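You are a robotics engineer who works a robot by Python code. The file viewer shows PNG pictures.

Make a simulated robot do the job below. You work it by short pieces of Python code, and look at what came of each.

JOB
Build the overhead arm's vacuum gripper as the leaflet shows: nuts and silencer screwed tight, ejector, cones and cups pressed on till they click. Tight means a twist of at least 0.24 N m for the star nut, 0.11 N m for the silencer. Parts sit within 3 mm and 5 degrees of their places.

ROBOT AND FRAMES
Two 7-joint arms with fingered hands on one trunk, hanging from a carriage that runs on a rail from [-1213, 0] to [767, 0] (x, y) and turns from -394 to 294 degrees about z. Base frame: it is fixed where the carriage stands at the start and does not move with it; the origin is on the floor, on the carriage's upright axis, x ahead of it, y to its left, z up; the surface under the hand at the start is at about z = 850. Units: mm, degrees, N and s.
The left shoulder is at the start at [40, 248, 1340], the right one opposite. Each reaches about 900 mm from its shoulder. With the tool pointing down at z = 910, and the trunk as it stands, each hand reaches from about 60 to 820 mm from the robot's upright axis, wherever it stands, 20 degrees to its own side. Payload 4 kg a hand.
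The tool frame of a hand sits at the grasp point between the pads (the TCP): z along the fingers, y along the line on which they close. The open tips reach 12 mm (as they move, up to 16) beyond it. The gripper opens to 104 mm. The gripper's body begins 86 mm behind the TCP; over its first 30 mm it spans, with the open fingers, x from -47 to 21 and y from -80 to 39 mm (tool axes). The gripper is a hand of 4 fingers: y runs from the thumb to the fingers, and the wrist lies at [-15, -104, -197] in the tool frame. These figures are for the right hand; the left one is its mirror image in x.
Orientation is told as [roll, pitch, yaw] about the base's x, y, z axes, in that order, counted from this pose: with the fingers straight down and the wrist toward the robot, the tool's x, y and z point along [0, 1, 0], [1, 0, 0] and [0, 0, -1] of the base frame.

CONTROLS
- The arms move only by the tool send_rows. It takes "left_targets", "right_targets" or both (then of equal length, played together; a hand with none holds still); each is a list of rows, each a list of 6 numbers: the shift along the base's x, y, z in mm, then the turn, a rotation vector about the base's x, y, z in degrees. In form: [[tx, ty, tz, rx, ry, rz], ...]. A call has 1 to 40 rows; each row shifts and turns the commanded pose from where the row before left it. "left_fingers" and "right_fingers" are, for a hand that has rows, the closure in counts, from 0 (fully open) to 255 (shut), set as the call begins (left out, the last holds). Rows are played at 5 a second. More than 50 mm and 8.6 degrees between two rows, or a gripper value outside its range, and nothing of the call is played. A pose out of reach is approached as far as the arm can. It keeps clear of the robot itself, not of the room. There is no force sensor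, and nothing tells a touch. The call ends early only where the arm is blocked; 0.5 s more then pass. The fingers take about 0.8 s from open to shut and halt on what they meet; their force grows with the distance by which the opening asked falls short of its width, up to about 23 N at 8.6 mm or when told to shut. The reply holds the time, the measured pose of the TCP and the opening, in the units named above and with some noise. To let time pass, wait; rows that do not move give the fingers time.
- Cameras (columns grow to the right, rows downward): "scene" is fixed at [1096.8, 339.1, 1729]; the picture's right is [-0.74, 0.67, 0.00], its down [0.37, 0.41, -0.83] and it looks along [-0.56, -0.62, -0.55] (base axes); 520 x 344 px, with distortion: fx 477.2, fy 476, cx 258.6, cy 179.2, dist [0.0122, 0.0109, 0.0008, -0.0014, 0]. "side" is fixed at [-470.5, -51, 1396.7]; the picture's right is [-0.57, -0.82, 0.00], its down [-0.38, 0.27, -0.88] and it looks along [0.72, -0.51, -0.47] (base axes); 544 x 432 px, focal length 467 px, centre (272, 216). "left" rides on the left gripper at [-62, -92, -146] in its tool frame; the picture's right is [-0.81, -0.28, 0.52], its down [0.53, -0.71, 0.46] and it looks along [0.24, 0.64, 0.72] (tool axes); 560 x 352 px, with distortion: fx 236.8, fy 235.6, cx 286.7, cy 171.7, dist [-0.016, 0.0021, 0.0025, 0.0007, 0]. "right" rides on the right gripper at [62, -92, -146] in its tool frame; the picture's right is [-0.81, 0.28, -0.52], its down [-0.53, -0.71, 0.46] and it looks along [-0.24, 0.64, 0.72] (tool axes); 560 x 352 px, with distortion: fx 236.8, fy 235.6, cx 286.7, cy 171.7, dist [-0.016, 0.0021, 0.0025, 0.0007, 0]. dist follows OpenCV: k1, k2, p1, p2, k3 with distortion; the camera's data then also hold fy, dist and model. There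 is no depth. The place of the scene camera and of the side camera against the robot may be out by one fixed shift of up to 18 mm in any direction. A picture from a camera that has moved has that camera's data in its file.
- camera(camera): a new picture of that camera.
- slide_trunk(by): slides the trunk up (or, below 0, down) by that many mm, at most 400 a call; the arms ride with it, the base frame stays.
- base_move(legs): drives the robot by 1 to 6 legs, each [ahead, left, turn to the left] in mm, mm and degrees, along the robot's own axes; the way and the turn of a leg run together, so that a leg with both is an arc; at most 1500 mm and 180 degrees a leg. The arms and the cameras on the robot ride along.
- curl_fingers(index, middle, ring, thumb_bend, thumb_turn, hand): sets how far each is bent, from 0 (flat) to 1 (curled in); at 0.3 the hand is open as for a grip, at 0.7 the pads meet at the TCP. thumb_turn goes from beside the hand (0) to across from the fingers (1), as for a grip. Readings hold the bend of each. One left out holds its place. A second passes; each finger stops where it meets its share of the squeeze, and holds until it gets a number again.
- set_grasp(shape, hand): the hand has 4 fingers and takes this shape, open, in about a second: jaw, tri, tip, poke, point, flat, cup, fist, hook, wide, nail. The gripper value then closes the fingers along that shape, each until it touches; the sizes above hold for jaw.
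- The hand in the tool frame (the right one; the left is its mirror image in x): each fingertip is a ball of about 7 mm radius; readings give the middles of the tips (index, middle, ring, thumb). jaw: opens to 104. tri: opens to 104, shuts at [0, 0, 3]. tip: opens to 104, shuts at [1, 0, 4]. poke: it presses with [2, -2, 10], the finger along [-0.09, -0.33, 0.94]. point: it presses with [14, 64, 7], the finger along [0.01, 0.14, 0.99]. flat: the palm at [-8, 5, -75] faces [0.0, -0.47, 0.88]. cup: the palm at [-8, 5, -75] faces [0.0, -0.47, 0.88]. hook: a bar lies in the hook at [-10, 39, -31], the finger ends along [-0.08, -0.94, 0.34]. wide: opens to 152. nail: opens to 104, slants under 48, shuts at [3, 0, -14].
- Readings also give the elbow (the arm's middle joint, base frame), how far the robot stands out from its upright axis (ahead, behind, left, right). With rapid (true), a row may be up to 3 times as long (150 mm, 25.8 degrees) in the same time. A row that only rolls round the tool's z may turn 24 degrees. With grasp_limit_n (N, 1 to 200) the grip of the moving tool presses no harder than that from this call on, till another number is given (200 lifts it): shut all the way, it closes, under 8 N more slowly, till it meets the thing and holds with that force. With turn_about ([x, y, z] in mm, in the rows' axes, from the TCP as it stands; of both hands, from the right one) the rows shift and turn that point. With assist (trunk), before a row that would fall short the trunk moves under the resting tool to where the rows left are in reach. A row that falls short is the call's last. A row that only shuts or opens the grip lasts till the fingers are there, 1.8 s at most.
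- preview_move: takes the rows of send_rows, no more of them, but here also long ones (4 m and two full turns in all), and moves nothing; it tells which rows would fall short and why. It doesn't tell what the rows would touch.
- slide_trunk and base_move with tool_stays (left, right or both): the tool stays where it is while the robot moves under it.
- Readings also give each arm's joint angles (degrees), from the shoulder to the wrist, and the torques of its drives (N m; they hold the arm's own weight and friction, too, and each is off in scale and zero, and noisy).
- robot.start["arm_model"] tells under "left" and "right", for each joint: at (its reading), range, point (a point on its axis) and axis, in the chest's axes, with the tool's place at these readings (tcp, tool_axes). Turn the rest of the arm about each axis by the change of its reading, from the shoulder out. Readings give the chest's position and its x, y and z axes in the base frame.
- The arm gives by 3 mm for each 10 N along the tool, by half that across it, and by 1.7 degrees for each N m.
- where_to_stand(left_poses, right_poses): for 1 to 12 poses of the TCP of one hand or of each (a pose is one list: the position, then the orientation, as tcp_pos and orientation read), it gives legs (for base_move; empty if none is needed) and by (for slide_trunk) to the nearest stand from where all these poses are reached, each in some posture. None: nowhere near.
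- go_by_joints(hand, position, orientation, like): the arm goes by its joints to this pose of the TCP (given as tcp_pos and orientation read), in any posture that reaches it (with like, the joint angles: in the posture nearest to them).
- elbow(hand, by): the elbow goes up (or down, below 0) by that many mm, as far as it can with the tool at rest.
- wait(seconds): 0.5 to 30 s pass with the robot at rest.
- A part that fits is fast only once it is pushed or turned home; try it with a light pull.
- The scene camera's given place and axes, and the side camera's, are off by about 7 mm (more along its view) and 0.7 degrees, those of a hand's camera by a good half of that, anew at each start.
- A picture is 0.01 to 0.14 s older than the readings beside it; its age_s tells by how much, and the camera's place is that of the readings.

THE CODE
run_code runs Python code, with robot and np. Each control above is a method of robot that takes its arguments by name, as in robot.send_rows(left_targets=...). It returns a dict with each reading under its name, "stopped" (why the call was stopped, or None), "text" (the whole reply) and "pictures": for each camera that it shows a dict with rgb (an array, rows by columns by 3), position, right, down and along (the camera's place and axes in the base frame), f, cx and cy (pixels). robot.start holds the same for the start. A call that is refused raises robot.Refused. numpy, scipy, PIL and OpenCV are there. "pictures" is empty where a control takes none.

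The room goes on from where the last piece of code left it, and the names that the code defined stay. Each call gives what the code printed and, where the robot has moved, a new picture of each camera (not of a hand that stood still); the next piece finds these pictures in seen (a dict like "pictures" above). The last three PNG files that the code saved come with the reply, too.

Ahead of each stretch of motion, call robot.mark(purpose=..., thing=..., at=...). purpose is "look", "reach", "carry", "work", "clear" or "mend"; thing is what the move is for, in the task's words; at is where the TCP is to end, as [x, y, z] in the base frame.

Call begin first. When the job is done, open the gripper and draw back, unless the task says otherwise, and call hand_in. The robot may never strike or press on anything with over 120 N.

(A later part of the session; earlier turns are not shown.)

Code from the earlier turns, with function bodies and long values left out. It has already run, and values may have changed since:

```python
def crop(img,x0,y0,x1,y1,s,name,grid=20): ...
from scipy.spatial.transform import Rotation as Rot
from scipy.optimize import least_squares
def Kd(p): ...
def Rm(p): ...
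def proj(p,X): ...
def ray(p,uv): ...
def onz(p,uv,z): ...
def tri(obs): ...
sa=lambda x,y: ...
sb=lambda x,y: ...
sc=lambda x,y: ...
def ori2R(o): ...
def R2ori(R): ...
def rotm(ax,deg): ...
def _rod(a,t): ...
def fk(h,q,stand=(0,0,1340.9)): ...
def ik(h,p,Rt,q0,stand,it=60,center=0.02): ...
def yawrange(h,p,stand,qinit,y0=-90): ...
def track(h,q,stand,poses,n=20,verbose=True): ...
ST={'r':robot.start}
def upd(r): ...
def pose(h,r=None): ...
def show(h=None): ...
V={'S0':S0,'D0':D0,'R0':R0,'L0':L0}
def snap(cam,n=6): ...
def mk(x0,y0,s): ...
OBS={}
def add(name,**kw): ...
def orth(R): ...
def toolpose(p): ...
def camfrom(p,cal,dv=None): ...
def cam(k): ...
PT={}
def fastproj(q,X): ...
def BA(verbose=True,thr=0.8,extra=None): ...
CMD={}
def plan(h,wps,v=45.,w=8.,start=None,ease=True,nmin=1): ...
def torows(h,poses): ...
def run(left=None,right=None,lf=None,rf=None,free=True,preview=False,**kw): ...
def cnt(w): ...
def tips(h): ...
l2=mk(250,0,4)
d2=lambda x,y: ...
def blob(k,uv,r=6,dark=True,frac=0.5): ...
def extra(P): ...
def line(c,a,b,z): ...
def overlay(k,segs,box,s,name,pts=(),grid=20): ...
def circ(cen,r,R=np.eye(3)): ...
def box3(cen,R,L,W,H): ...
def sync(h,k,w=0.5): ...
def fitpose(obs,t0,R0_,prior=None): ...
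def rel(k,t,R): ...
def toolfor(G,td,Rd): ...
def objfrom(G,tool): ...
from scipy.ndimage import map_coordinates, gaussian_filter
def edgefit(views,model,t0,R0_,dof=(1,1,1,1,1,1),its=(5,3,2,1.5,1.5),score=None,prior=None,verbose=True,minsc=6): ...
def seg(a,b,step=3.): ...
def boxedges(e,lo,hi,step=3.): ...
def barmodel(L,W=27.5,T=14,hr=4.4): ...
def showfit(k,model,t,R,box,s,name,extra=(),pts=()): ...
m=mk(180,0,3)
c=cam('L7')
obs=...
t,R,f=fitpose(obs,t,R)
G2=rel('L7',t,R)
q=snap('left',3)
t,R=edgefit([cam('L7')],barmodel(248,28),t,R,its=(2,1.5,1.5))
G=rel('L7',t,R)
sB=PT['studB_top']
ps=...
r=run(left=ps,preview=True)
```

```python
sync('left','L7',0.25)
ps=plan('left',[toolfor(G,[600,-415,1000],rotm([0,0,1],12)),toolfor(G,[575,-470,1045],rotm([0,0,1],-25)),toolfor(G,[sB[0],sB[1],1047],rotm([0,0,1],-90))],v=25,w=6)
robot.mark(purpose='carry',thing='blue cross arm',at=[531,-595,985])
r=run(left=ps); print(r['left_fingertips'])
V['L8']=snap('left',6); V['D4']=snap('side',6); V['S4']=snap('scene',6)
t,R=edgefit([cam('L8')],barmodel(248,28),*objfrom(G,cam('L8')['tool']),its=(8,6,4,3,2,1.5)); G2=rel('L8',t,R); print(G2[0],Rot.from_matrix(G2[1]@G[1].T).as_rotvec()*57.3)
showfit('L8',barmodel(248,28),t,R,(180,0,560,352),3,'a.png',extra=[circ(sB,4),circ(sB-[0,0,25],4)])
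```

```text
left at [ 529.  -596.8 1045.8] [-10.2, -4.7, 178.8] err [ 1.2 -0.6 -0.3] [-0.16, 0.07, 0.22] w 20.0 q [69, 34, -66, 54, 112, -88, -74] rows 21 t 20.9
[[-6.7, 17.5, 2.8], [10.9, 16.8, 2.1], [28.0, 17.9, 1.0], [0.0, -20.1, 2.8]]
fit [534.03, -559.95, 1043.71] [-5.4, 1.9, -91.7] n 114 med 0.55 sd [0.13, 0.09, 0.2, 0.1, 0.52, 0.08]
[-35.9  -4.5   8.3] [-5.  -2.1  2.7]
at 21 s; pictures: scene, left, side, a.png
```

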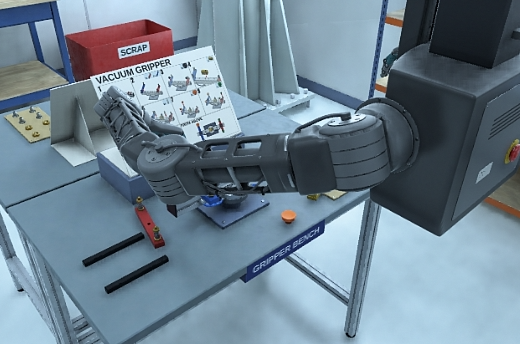

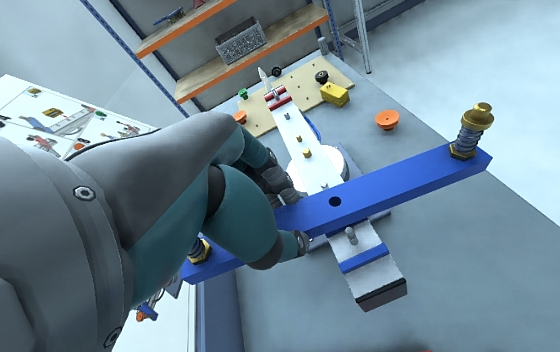

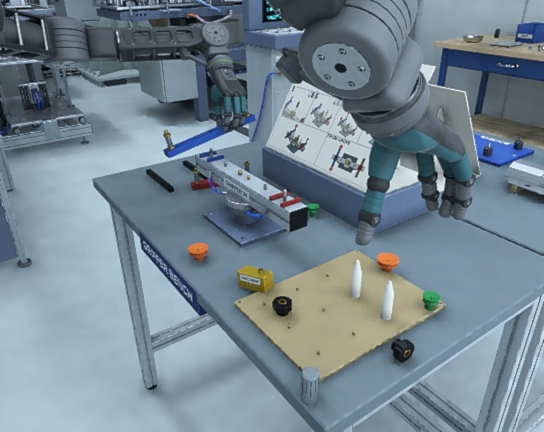

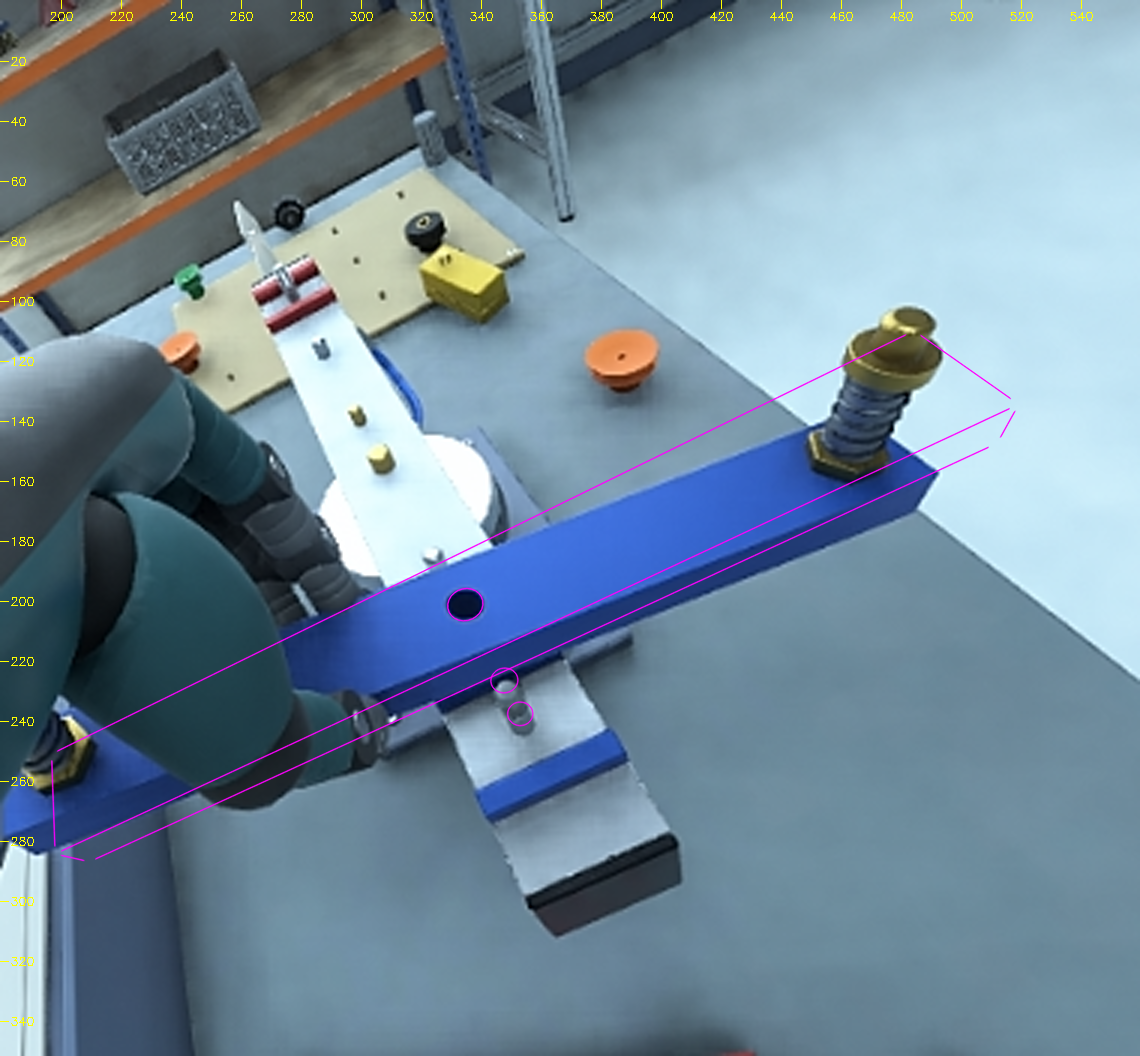

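```python
crop(V['L8']['rgb'],230,55,410,190,7,'a.png'); crop(V['L8']['rgb'],310,195,420,320,9,'b.png'); crop(V['D4']['rgb'],150,90,280,190,9,'c.png')
c=cam('L8')
obs=[(c,[0,0,0],blob('L8',m(465,605),9)),(c,[-124,14,0],m(938,472)),(c,[-124,14,-14],m(918,510)),(c,[-110,0,44],m(910,320)),(c,[124,14,-14],m(38,853)),(c,[124,14,0],m(4,836))]
t,R,f=fitpose(obs,t,R); print(t,Rot.from_matrix(R).as_euler('xyz',degrees=True),f)
t,R=edgefit([c],barmodel(248,28),t,R,its=(2,1.5,1.5)); G2=rel('L8',t,R); print(G2[0],Rot.from_matrix(G2[1]@G[1].T).as_rotvec()*57.3)
```

```text
[ 530.1 -560.  1037.5] [ -1.9 -10.5 -88.9] [-0.1  0.1  0.2  0.5 -0.4 -0.1  0.1 -0.5 -0.7  0.1  0.8 -0.1]
fit [531.96, -559.97, 1040.3] [-0.0, -11.4, -88.3] n 188 med 0.12 sd [0.1, 0.1, 0.17, 0.1, 0.18, 0.07]
[-35.2  -2.7  11.8] [ 0.3 11.3 -0.6]
at 21 s; pictures: a.png, b.png, c.png
```

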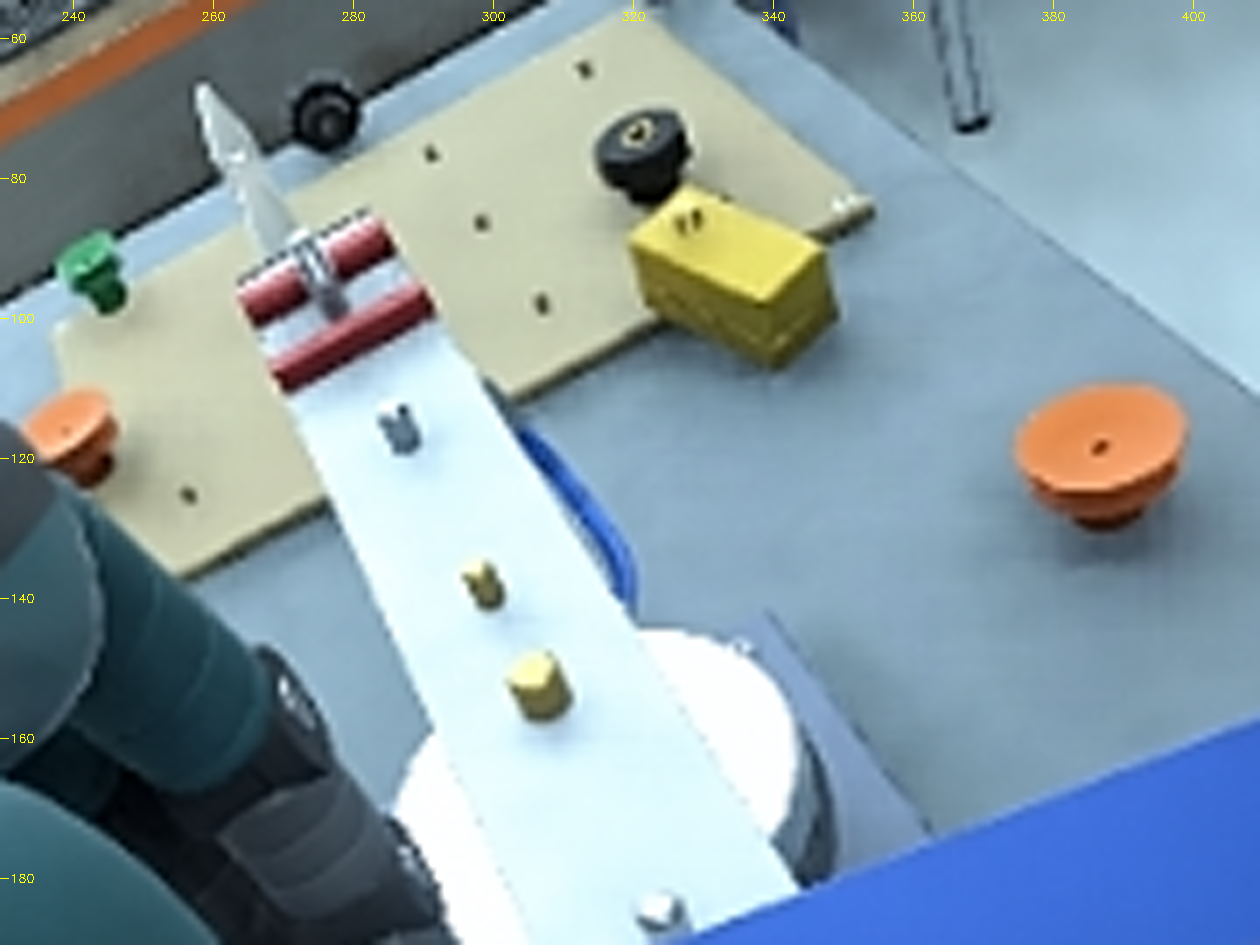

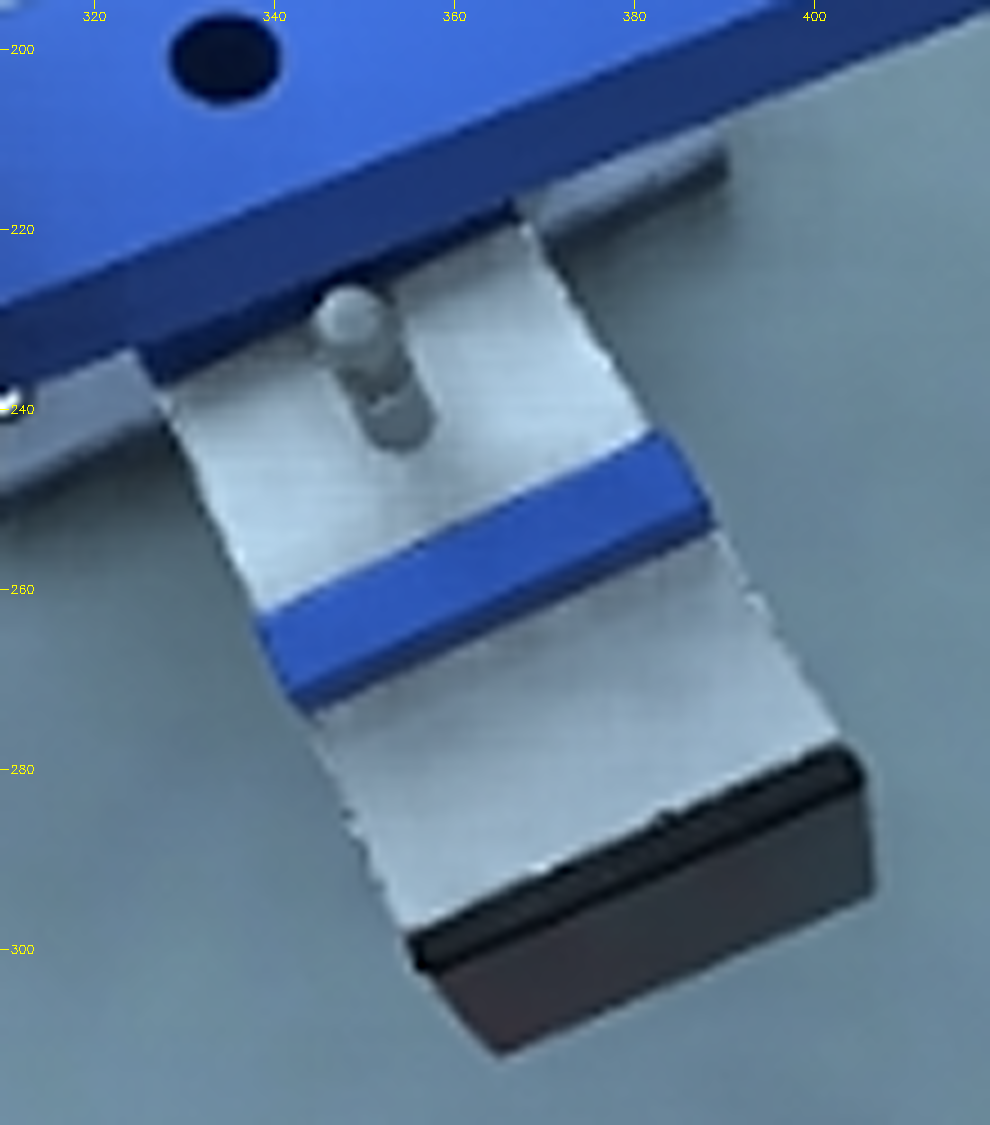

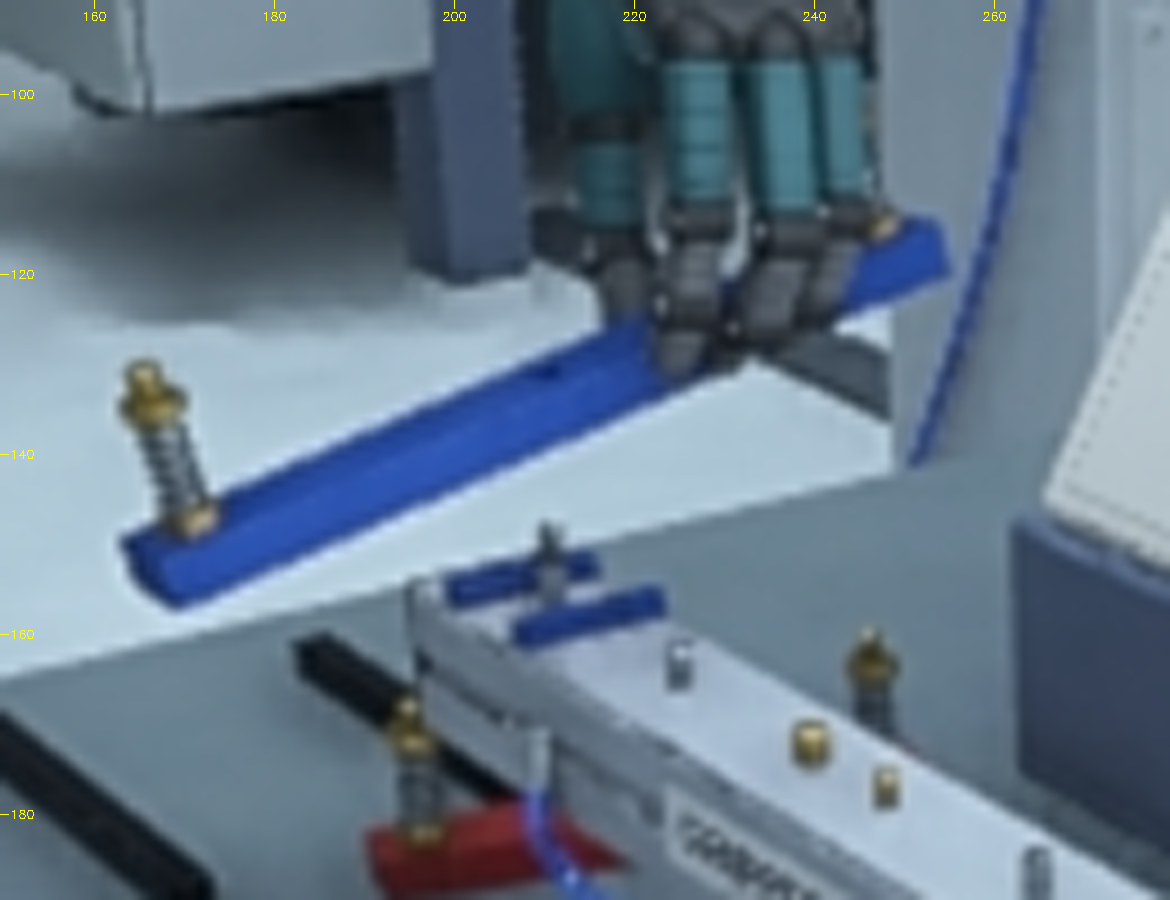

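```python
a8=mk(230,55,7); b8=mk(310,195,9); d4=mk(150,90,9)
add('orange1',L8=a8(1100,447)); add('orange2',L8=a8(67,430)); add('nut1',L8=a8(640,131)); add('brass1',L8=a8(533,671)); add('brass2',L8=a8(478,566)); add('pinR',L8=a8(394,409)); add('pinB',L8=a8(657,908))
add('peg1',L8=a8(541,301)); add('peg2',L8=a8(481,220)); add('peg3',L8=a8(430,151)); add('bs2',L8=a8(846,202)); add('sil',L8=m(425,117))
add('studB_top',L8=b8(349,314))
add('capBF2',L8=b8(877,892))
BA(extra=extra,thr=0.7)
```

```text
cost 63.3 n 212
scene [-14.31, 0.53, -10.91, 0.74, 0.2, 0.61] sd [2.81, 3.1, 4.61, 0.17, 0.12, 0.13]
side [-0.41, 2.55, -11.5, 0.3, -0.55, -0.03] sd [1.42, 1.5, 2.71, 0.11, 0.08, 0.08]
left [1.42, 1.15, -0.72, 0.1, -0.05, -0.17] sd [0.58, 0.53, 1.95, 0.07, 0.07, 0.08]
right [-1.33, -0.2, -1.17, -0.0, 0.03, 0.44] sd [1.2, 0.93, 1.99, 0.12, 0.14, 0.09]
studB_top [ 532.3 -560.5  993.3] [0.5 0.6 1.9] {'R0': [1.0, -0.4]}
studR_top [ 222.9 -561.5  993.4] [0.7 0.8 1.9] {'S0': [-0.2, -0.8]}
pinB [ 462.7 -560.9  979. ] [0.6 0.6 1.9] {}
pinR [ 292.5 -560.5  978.9] [0.7 0.6 1.9] {}
brass1 [ 395.2 -560.4  976.8] [0.9 0.6 2. ] {}
brass2 [ 359.4 -560.1  977.3] [0.6 0.6 2. ] {}
orange1 [ 302.8 -396.2  872.1] [0.5 0.5 2. ] {'S0': [-0.1, 1.1]}
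orange2 [  36.3 -675.1  879.6] [0.8 1.  2.1] {}
green1 [ 312.9 -714.4  872.1] [1.  1.1 2.2] {'D0': [0.1, 0.7]}
green2 [ -90.6 -646.5  879.5] [0.8 1.1 2.1] {'S0': [-0.2, 0.8]}
cone1 [  12.6 -565.6  932.4] [0.7 0.8 2. ] {}
cone2 [ -62.4 -566.1  931.4] [0.7 0.9 2. ] {'S0': [0.1, -1.0]}
bluehole [ 659.1 -441.7  864.6] [0.9 0.8 2. ] {}
bluenip1 [ 562.8 -494.8  909.2] [0.8 0.7 1.9] {}
bluenip2 [ 753.4 -389.4  909.3] [1.  0.8 2. ] {}
rednip1 [ 632.1 -559.1  909. ] [0.6 0.8 1.9] {'D0': [0.1, -1.2]}
rednip2 [ 599.  -704.2  908.8] [0.7 1.2 2. ] {}
screw1 [ 452.5 -506.1  861.7] [0.8 0.7 2. ] {'S0': [-0.9, -0.3]}
screw2 [ 302.7 -506.   861.8] [0.6 0.6 2. ] {}
ejtop [ 135.1 -441.8  894.5] [0.7 0.7 2.1] {'S0': [0.1, 0.7]}
sil [-114.2 -356.3  895.5] [0.8 0.7 2.1] {}
nut1 [  50.1 -428.7  881.4] [0.6 0.6 2. ] {}
bs1 [ 120.3 -673.   857. ] [0.9 1.3 2.3] {}
bs2 [ 119.7 -383.5  856.9] [0.6 0.6 2. ] {}
plinthBR [ 159.9 -760.6  850.2] [1.1 1.5 2.3] {}
plinthBR2 [ 162.1 -970.   846.2] [3.6 6.2 4.5] {}
tabc [ 878.8 -341.3  847.8] [2.1 0.8 2.5] {}
capTF [ 176.6 -538.9  967.8] [0.8 0.8 2.1] {}
capTB [ 175.  -582.1  968.4] [0.8 1.  2.2] {'D0': [0.5, -0.6], 'R1': [-0.3, 0.8]}
capBF [ 174.4 -538.3  925.4] [0.8 0.8 2.2] {}
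peg0 [  88.  -565.8  859.2] [0.7 0.8 2. ] {}
peg1 [  87.4 -490.6  859.2] [0.6 0.7 2. ] {}
peg2 [  12.6 -490.6  859.2] [0.6 0.7 2. ] {}
peg3 [ -62.7 -490.7  859.2] [0.7 0.8 2. ] {}
peg4 [  12.6 -415.7  859.1] [0.6 0.6 2. ] {}
peg5 [  88.  -415.9  859.2] [0.6 0.6 2. ] {}
leafTR [ 167.1 -914.7 1204.1] [1.4 1.7 2.1] {}
leafTL [ 587.9 -913.1 1204.1] [1.3 1.6 2.1] {}
leafBR [ 169.  -768.1  939.5] [1.1 1.7 2.3] {}
redhole [ 616.4 -631.2  864.7] [0.6 1.1 2. ] {}
bluehole2 [ 602.2 -435.9  864.7] [0.5 0.6 2. ] {}
bluenip2b [ 697.3 -384.7  909.3] [0.8 0.6 2. ] {}
capBF2 [ 581.5 -538.8  923.6] [0.4 0.6 1.9] {}
redC2b [ 622.6 -540.3  851.9] [0.7 1.  2.2] {'S0': [0.5, -0.5]}
at 21 s; pictures: none, as the robot has not moved
```

```python
sB=np.array([532.3,-560.5,993.3]); sR=np.array([222.6,-560.6,993.3])
BM=barmodel(248,28)
t,R=edgefit([cam('L8')],BM,t,R,its=(2,1.5,1.5)); 
print(proj(cam('D4'),[t,t+R@[-110,0,44]]),d4(546,371),d4(143,365))
t,R=edgefit([cam('L8'),cam('D4')],BM,t,R,its=(2,1.5,1.5)); G=rel('L8',t,R); print(G[0])
print('cmd off',cam('L8')['tool'][0]-CMD['left'][0]); sync('left','L8',0.4)
Rd=rotm([0,0,1],-90)@rotm([0,1,0],1.5)
tp=toolfor(G,sB+[0,0,19],Rd); print(tp[0],R2ori(tp[1]))
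r=run(left=plan('left',[tp],v=14,w=5)); print(r['left_fingertips'])
V['L9']=snap('left',6); V['D5']=snap('side',6)
t,R=edgefit([cam('L9')],BM,*objfrom(G,cam('L9')['tool']),its=(10,8,6,4,3,2,1.5)); G2=rel('L9',t,R); print(G2[0],Rot.from_matrix(G2[1]@G[1].T).as_rotvec()*57.3,'hole bottom',t+R@[0,0,-14]-sB)
showfit('L9',BM,t,R,(180,50,560,352),3,'a.png',extra=[circ(sB,2.7),circ(sB-[0,0,26],4)])
showfit('D5',BM,t,R,(150,100,280,190),8,'b.png')
```

```text
fit [530.72, -560.69, 1040.44] [0.0, -11.4, -88.3] n 182 med 0.13 sd [0.11, 0.11, 0.19, 0.11, 0.18, 0.07]
[[209.9 130.1]
 [165.2 130.6]] (210.16666666666666, 130.72222222222223) (165.38888888888889, 130.05555555555554)
fit [529.26, -560.43, 1037.9] [-0.8, -10.6, -88.7] n 405 med 0.25 sd [0.05, 0.09, 0.07, 0.05, 0.19, 0.05]
[-34.2  -0.5  14.3]
cmd off [ 0.8 -0.4 -0.1]
[ 530.8 -597.5 1012.5] [-22.4  -4.3 178.5]
left at [ 531.2 -596.3 1012.3] [-22.5, -4.3, 178.7] err [ 0.4  1.2 -0.2] [0.07, 0.0, 0.15] w 19.3 q [74, 13, -72, 12, 113, -102, -88] rows 4 t 22.2
[[-6.7, 17.5, 2.8], [10.9, 16.8, 2.1], [27.8, 15.8, 1.2], [0.0, -20.1, 2.8]]
fit [532.08, -559.43, 1011.11] [0.9, -0.3, -88.7] n 198 med 0.18 sd [0.1, 0.1, 0.16, 0.11, 0.2, 0.06]
[-33.9  -0.1  15.3] [ 0.6  1.9 -1.3] hole bottom [0.  1.  3.8]
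at 22 s; pictures: scene, left, side, a.png, b.png
```

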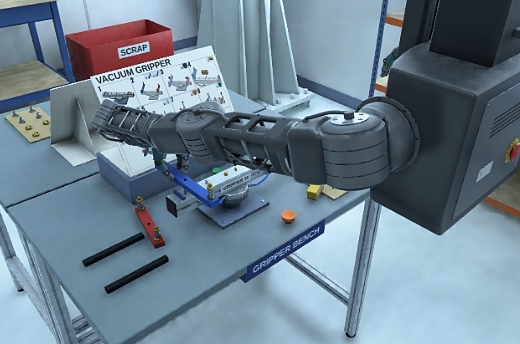

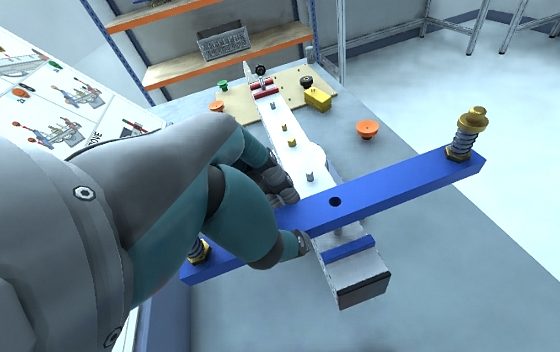

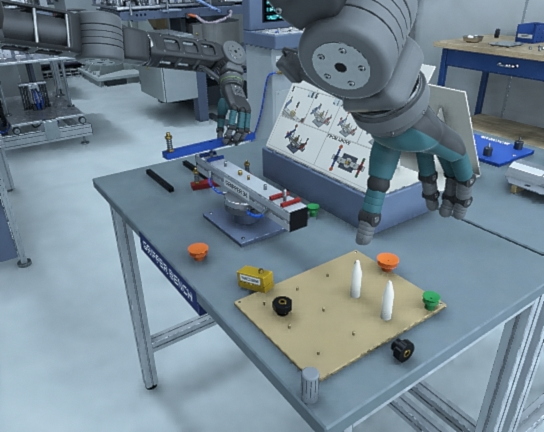

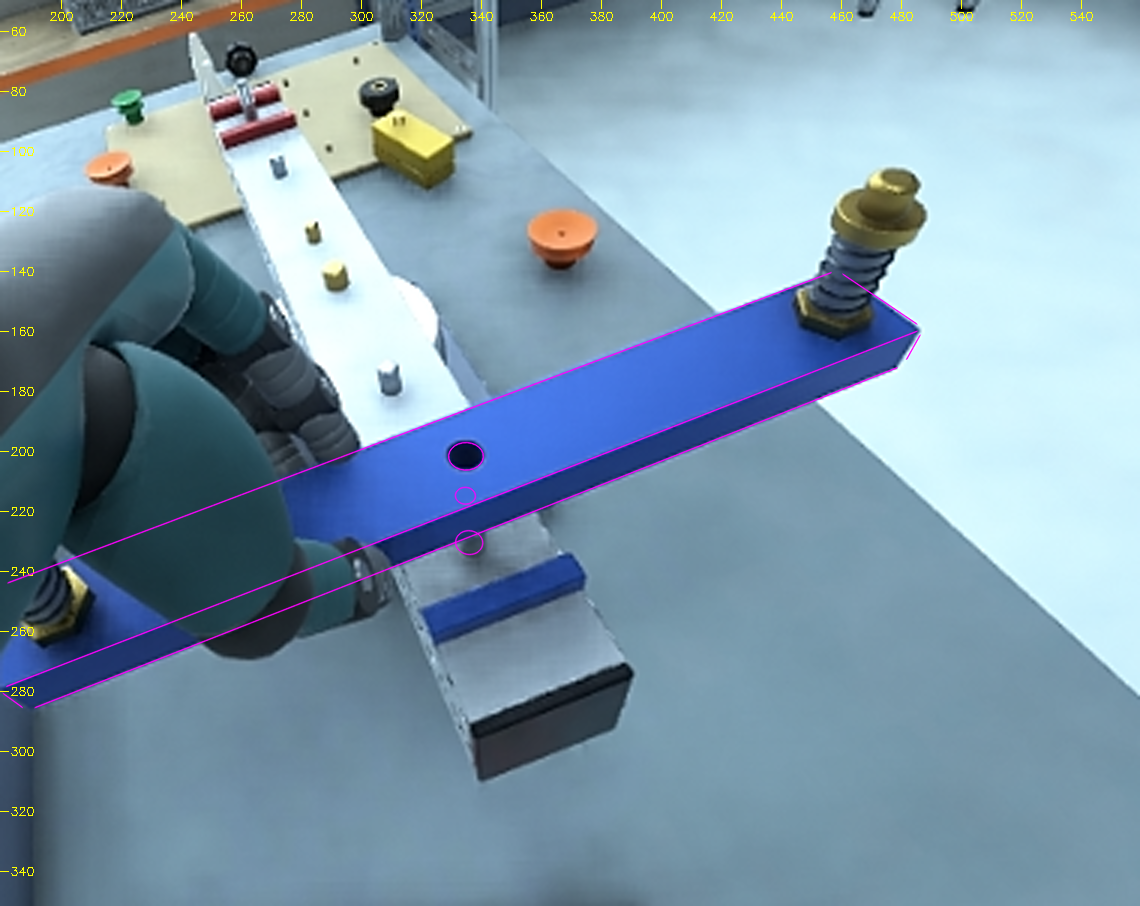

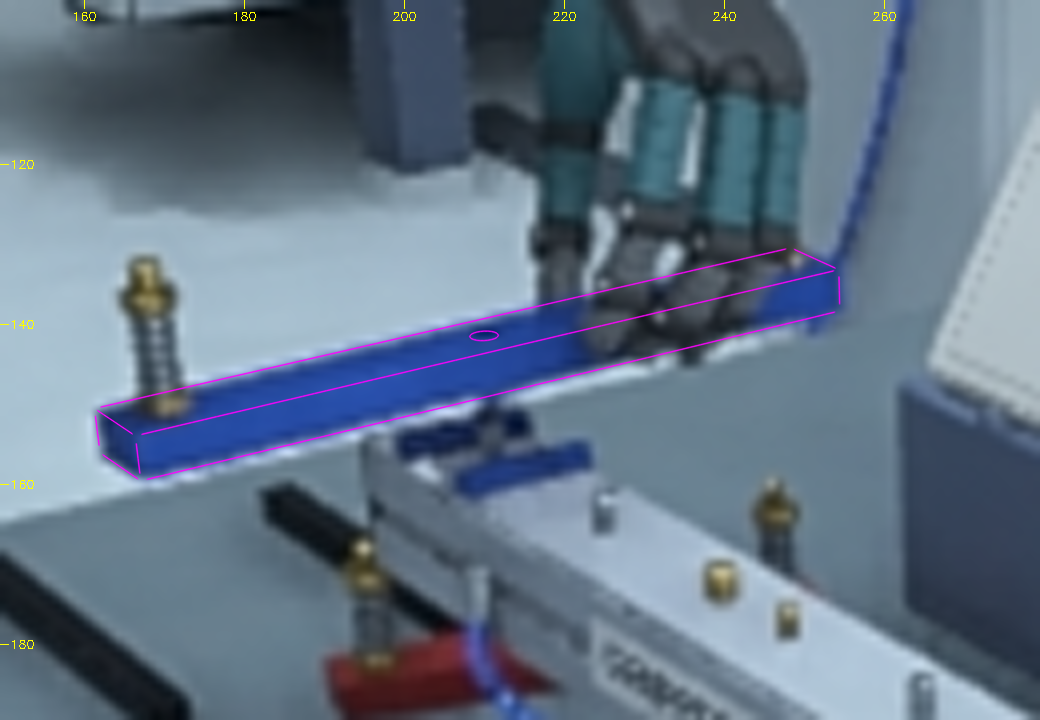

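```python
t,R=edgefit([cam('L9'),cam('D5')],BM,t,R,its=(2,1.5,1.5)); G=rel('L9',t,R); print(t+R@[0,0,-14]-sB)
print('cmd off',cam('L9')['tool'][0]-CMD['left'][0]); sync('left','L9',0.4)
Rd=rotm([0,0,1],-90)@rotm([0,1,0],0.7)
ps=plan('left',[toolfor(G,sB+[0,0,15.5],Rd),toolfor(G,[sB[0],sB[1],982],Rd)],v=6,w=2,ease=False)
print(len(ps)); r=run(left=ps,preview=True)
if 'every row' in r['text']:
    r=run(left=ps); print(r['left_fingertips'])
    V['L10']=snap('left',6); V['D6']=snap('side',6)
    t,R=edgefit([cam('L10')],BM,*objfrom(G,cam('L10')['tool']),its=(10,8,6,4,3,2,1.5))
    showfit('L10',BM,t,R,(180,50,560,352),3,'a.png')
    crop(V['D6']['rgb'],150,100,280,190,8,'b.png')
```

```text
fit [532.1, -559.46, 1011.17] [0.4, -0.3, -88.7] n 399 med 0.24 sd [0.05, 0.08, 0.07, 0.05, 0.19, 0.04]
[-0.1  1.   3.9]
cmd off [ 0.4  0.9 -0.2]
6
left hand would fall short: row 1, 4, 6 (row 1: the arm is stretched; short by 4.0 mm and 2.0 degrees; the last pose is in reach with the trunk moved by -100.0 mm; with assist the robot looks for a place from which the rows are in reach)
left fingertips at the last pose, as now bent (base frame): [[513.0, -590.0, 983.0], [512.0, -606.0, 977.0], [511.0, -622.0, 972.0], [549.0, -598.0, 978.0]]
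at 22 s; pictures: scene, side
```

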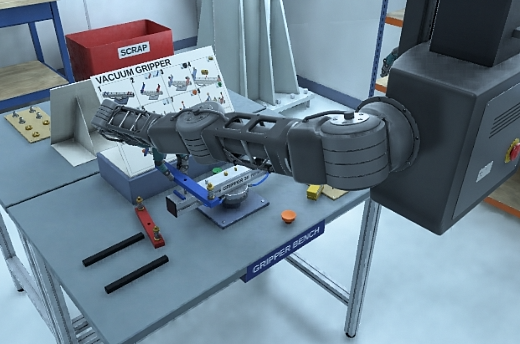

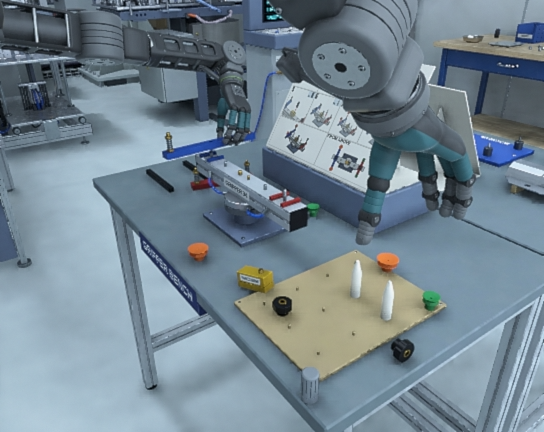

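```python
p,Rc=CMD['left']
ps=[(p+[0.1,-0.8,0],Rc)]
r=run(left=ps,preview=True)
def trunk(by):
    r=upd(robot.slide_trunk(by=by))
    for h in CMD:
        CMD[h][0]=CMD[h][0]+[0,0,by]; print(h,r[h+'_tcp_pos'],r[h+'_orientation'],'err',np.array(r[h+'_tcp_pos'])-CMD[h][0])
    print(r['chest position'],r['t']); return r
if 'every row' in r['text']:
    r=run(left=ps)
    r=trunk(-28)
    print(r['left_fingertips'])
    V['L10']=snap('left',6); V['D6']=snap('side',6)
    t,R=edgefit([cam('L10')],BM,*objfrom(G,cam('L10')['tool']),its=(10,8,6,4,3,2,1.5))
    showfit('L10',BM,t,R,(180,50,560,352),3,'a.png')
    crop(V['D6']['rgb'],150,100,280,190,8,'b.png')
```

```text
every row is in reach
left fingertips at the last pose, as now bent (base frame): [[513.0, -591.0, 1012.0], [512.0, -607.0, 1007.0], [513.0, -623.0, 1002.0], [550.0, -598.0, 1008.0]]
left at [ 531.3 -596.2 1011.8] [-22.5, -4.2, 178.6] err [ 0.2  1.8 -0.6] [0.04, -0.11, -0.01] w 19.3 q [75, 13, -72, 11, 113, -102, -88] rows 1 t 22.9
left [530.9, -595.5, 985.5] [-22.6, -4.0, 178.6] err [-0.2  2.5  1.1]
right [-185.9, -417.1, 1119.9] [0.1, 0.0, -89.1] err [ 0.6 -1.9 -0.1]
[298.6, 1.5, 1309.9] 23.9
[[-6.7, 17.5, 2.8], [10.8, 16.4, 3.1], [27.8, 16.6, 0.6], [0.0, -20.1, 2.8]]
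fit [532.45, -559.17, 984.64] [1.0, -0.1, -90.0] n 192 med 0.22 sd [0.1, 0.15, 0.16, 0.12, 0.21, 0.07]
at 24 s; pictures: scene, right, left, side, a.png, b.png
```

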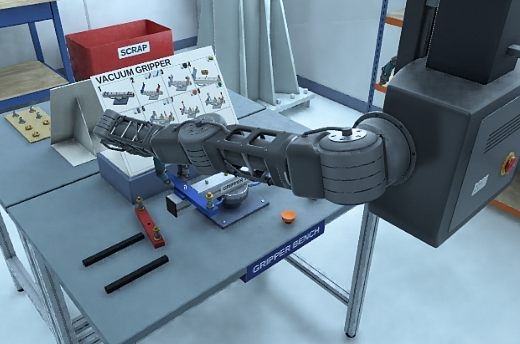

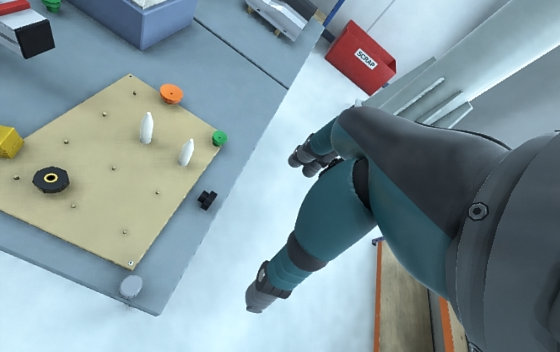

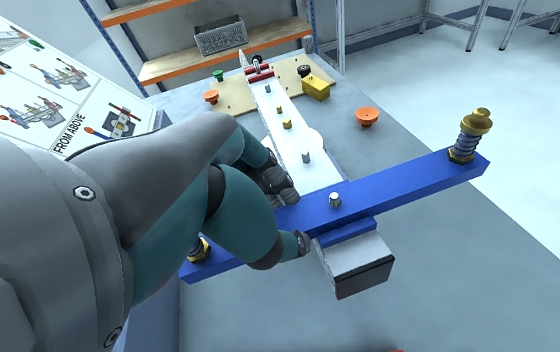

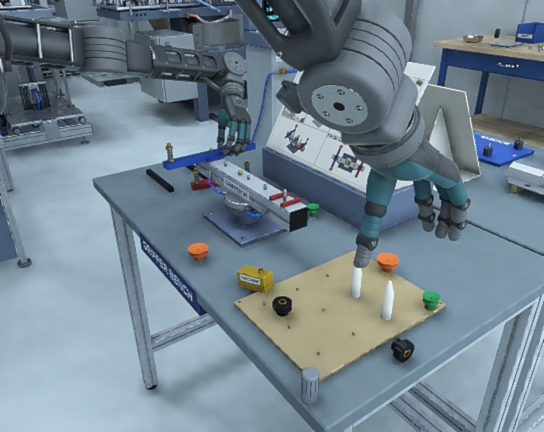

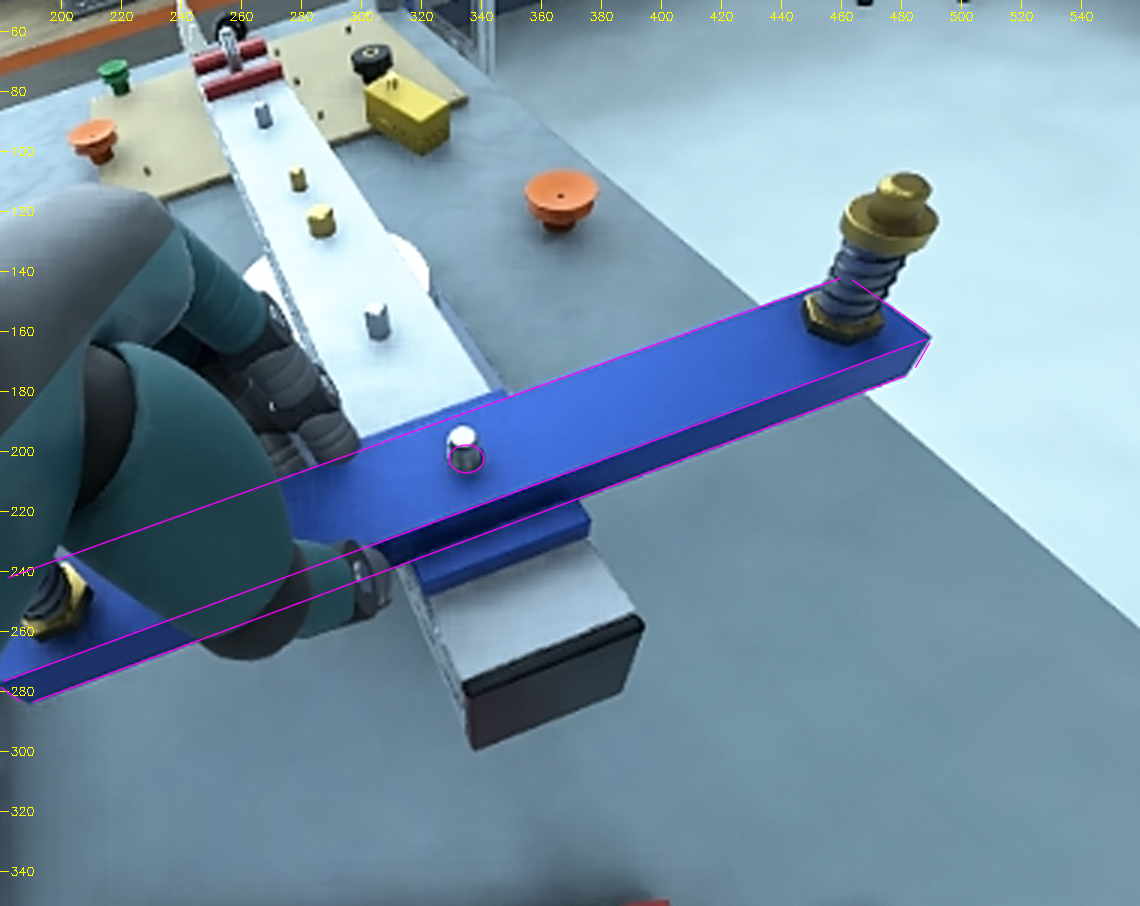

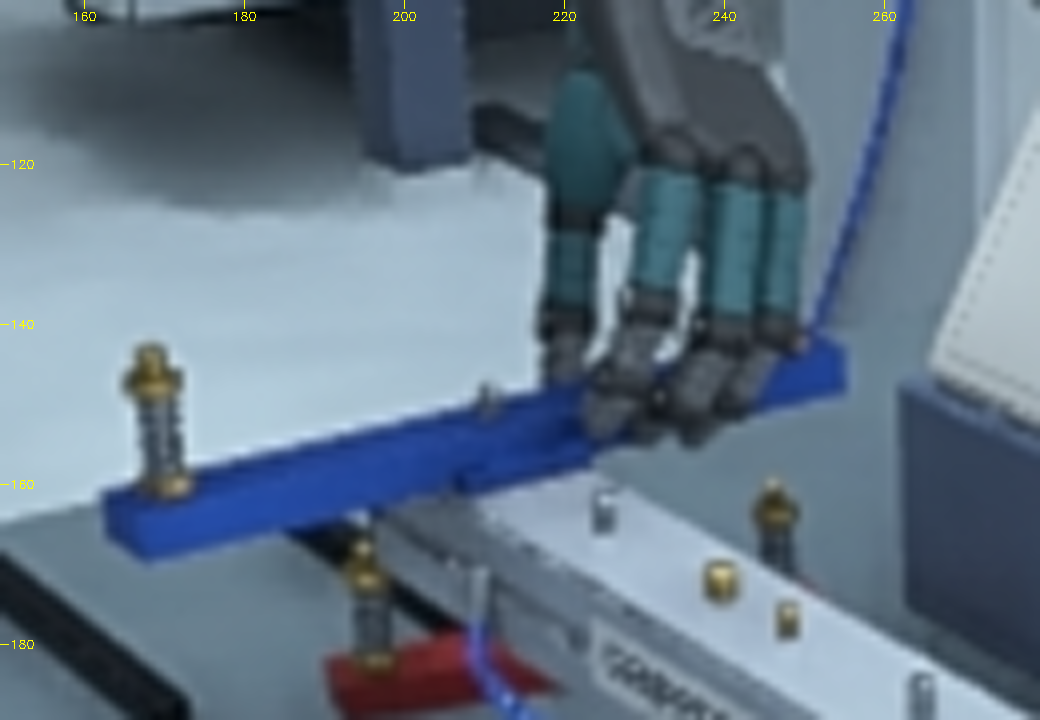

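```python
def stand(): 
    r=ST['r']; a=np.array(r['chest axes']); return (r['chest position'][0],np.degrees(np.arctan2(a[0][1],a[0][0])),r['chest position'][2])
def qnow(h): return np.array(ST['r'][h+'_joint angles'])
print(stand())
for st in [(299,-89.1,1310),(299,-89.1,1220),(299,-89.1,1150),(400,-89.1,1250),(400,-89.1,1200),(299,-105,1310),(350,-105,1280),(299,-110,1310),(350,-110,1310)]:
    q,e=ik('left',np.array([616,-631,863.]),ori2R([0,0,-193]),[69,34,-66,54,112,-88,-74],st,100)
    q2,e2=ik('left',np.array([222.6,-560.5,982.]),ori2R([0,0,-180]),[69,34,-66,54,112,-88,-74],st,100)
    print(st,round(e,1),np.round(q),fk('left',q,st)[2][3],'|',round(e2,1),np.round(q2))
print(robot.where_to_stand(left_poses=[[616,-631,863,0,0,167],[222.6,-560.5,982,0,0,180]])['text'])
```

```text
(298.6, np.float64(-89.0832540846663), 1309.9)
(299, -89.1, 1310) 23.0 [  67.   14.  -48.    4.   84.  -88. -123.] [ 611.1 -338.1 1205. ] | 0.0 [ 61.   9. -65.  67.  81. -68. -45.]
(299, -89.1, 1220) 0.0 [  67.   23.  -45.   25.   85.  -96. -109.] [ 657.7 -325.5 1118. ] | 0.0 [ 70.  11. -66.  72.  87. -72. -38.]
(299, -89.1, 1150) 0.0 [ 70.  29. -51.  37.  93. -99. -99.] [ 689.9 -317.  1065.4] | 0.0 [ 77.  11. -65.  72.  91. -76. -35.]
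(400, -89.1, 1250) 0.0 [ 62.  19. -49.  34.  87. -88. -98.] [ 734.8 -321.5 1118. ] | 0.0 [ 70.  -6. -67.  53.  82. -68. -41.]
(400, -89.1, 1200) 0.0 [ 64.  23. -52.  43.  91. -91. -92.] [ 758.1 -319.5 1081.7] | 0.0 [ 75.  -6. -67.  55.  85. -70. -38.]
(299, -105, 1310) 0.0 [  41.   47.  -36.   46.   94.  -87. -106.] [ 700.8 -327.7 1148.7] | 0.0 [ 54.  33. -60.  88.  80. -65. -34.]
(350, -105, 1280) 0.0 [ 41.  49. -39.  58.  97. -84. -96.] [ 759.9 -324.9 1123.8] | 0.0 [ 60.  27. -63.  84.  79. -66. -29.]
(299, -110, 1310) 0.0 [  31.   54.  -30.   53.   99.  -85. -104.] [ 715.5 -328.  1151. ] | 0.0 [ 51.  41. -58.  93.  80. -63. -31.]
(350, -110, 1310) 0.0 [ 31.  53. -32.  59.  98. -81. -98.] [ 760.  -329.6 1145.2] | 0.0 [ 55.  33. -60.  88.  77. -63. -28.]
legs: [[1.0, 60.2, 0.0], [0.0, 0.0, -30.0]]
by: -200.0
at 24 s; pictures: scene, side
```

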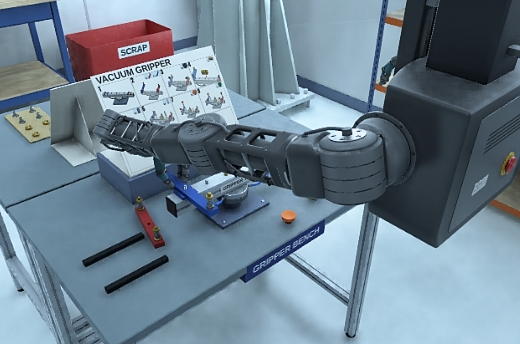

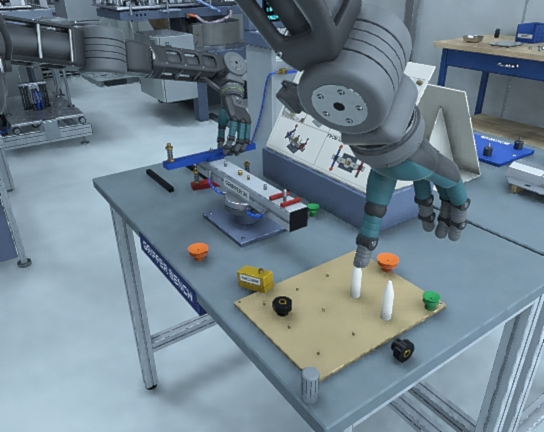

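```python
robot.mark(purpose='carry',thing='blue cross arm',at=[531,-596,982])
r=trunk(-3)
robot.mark(purpose='clear',thing='blue cross arm',at=[531,-596,982])
r=upd(robot.set_grasp(shape='tri',hand='left')); print(r['left_fingertips'],r['left_bend'],r['left_grip_width'],r['left_tcp_pos'])
V['L11']=snap('left',6); V['D7']=snap('side',6)
t,R=edgefit([cam('L11')],BM,[532.4,-560,981.5],rotm([0,0,1],-90),its=(4,3,2,1.5))
showfit('L11',BM,t,R,(180,50,560,352),3,'a.png')
crop(V['D7']['rgb'],150,100,280,190,8,'b.png')
```

```text
left [531.6, -598.1, 984.9] [-22.5, -4.1, 178.7] err [ 0.5 -0.1  3.5]
right [-186.7, -416.9, 1117.0] [0.2, 0.0, -89.2] err [-0.2 -1.7 -0. ]
[298.5, 1.3, 1310.1] 24.5
[[-9.3, 57.4, 3.2], [9.2, 54.5, 4.2], [24.7, -6.2, -53.1], [0.1, -56.1, 3.1]] [0.32, 0.33, 0.94, 0.34, 0.98] 95.4 [533.6, -596.6, 983.6]
fit [537.28, -560.63, 988.72] [2.6, -1.3, -88.5] n 182 med 0.12 sd [0.1, 0.11, 0.17, 0.1, 0.18, 0.06]
at 28 s; pictures: scene, right, left, side, a.png, b.png
```

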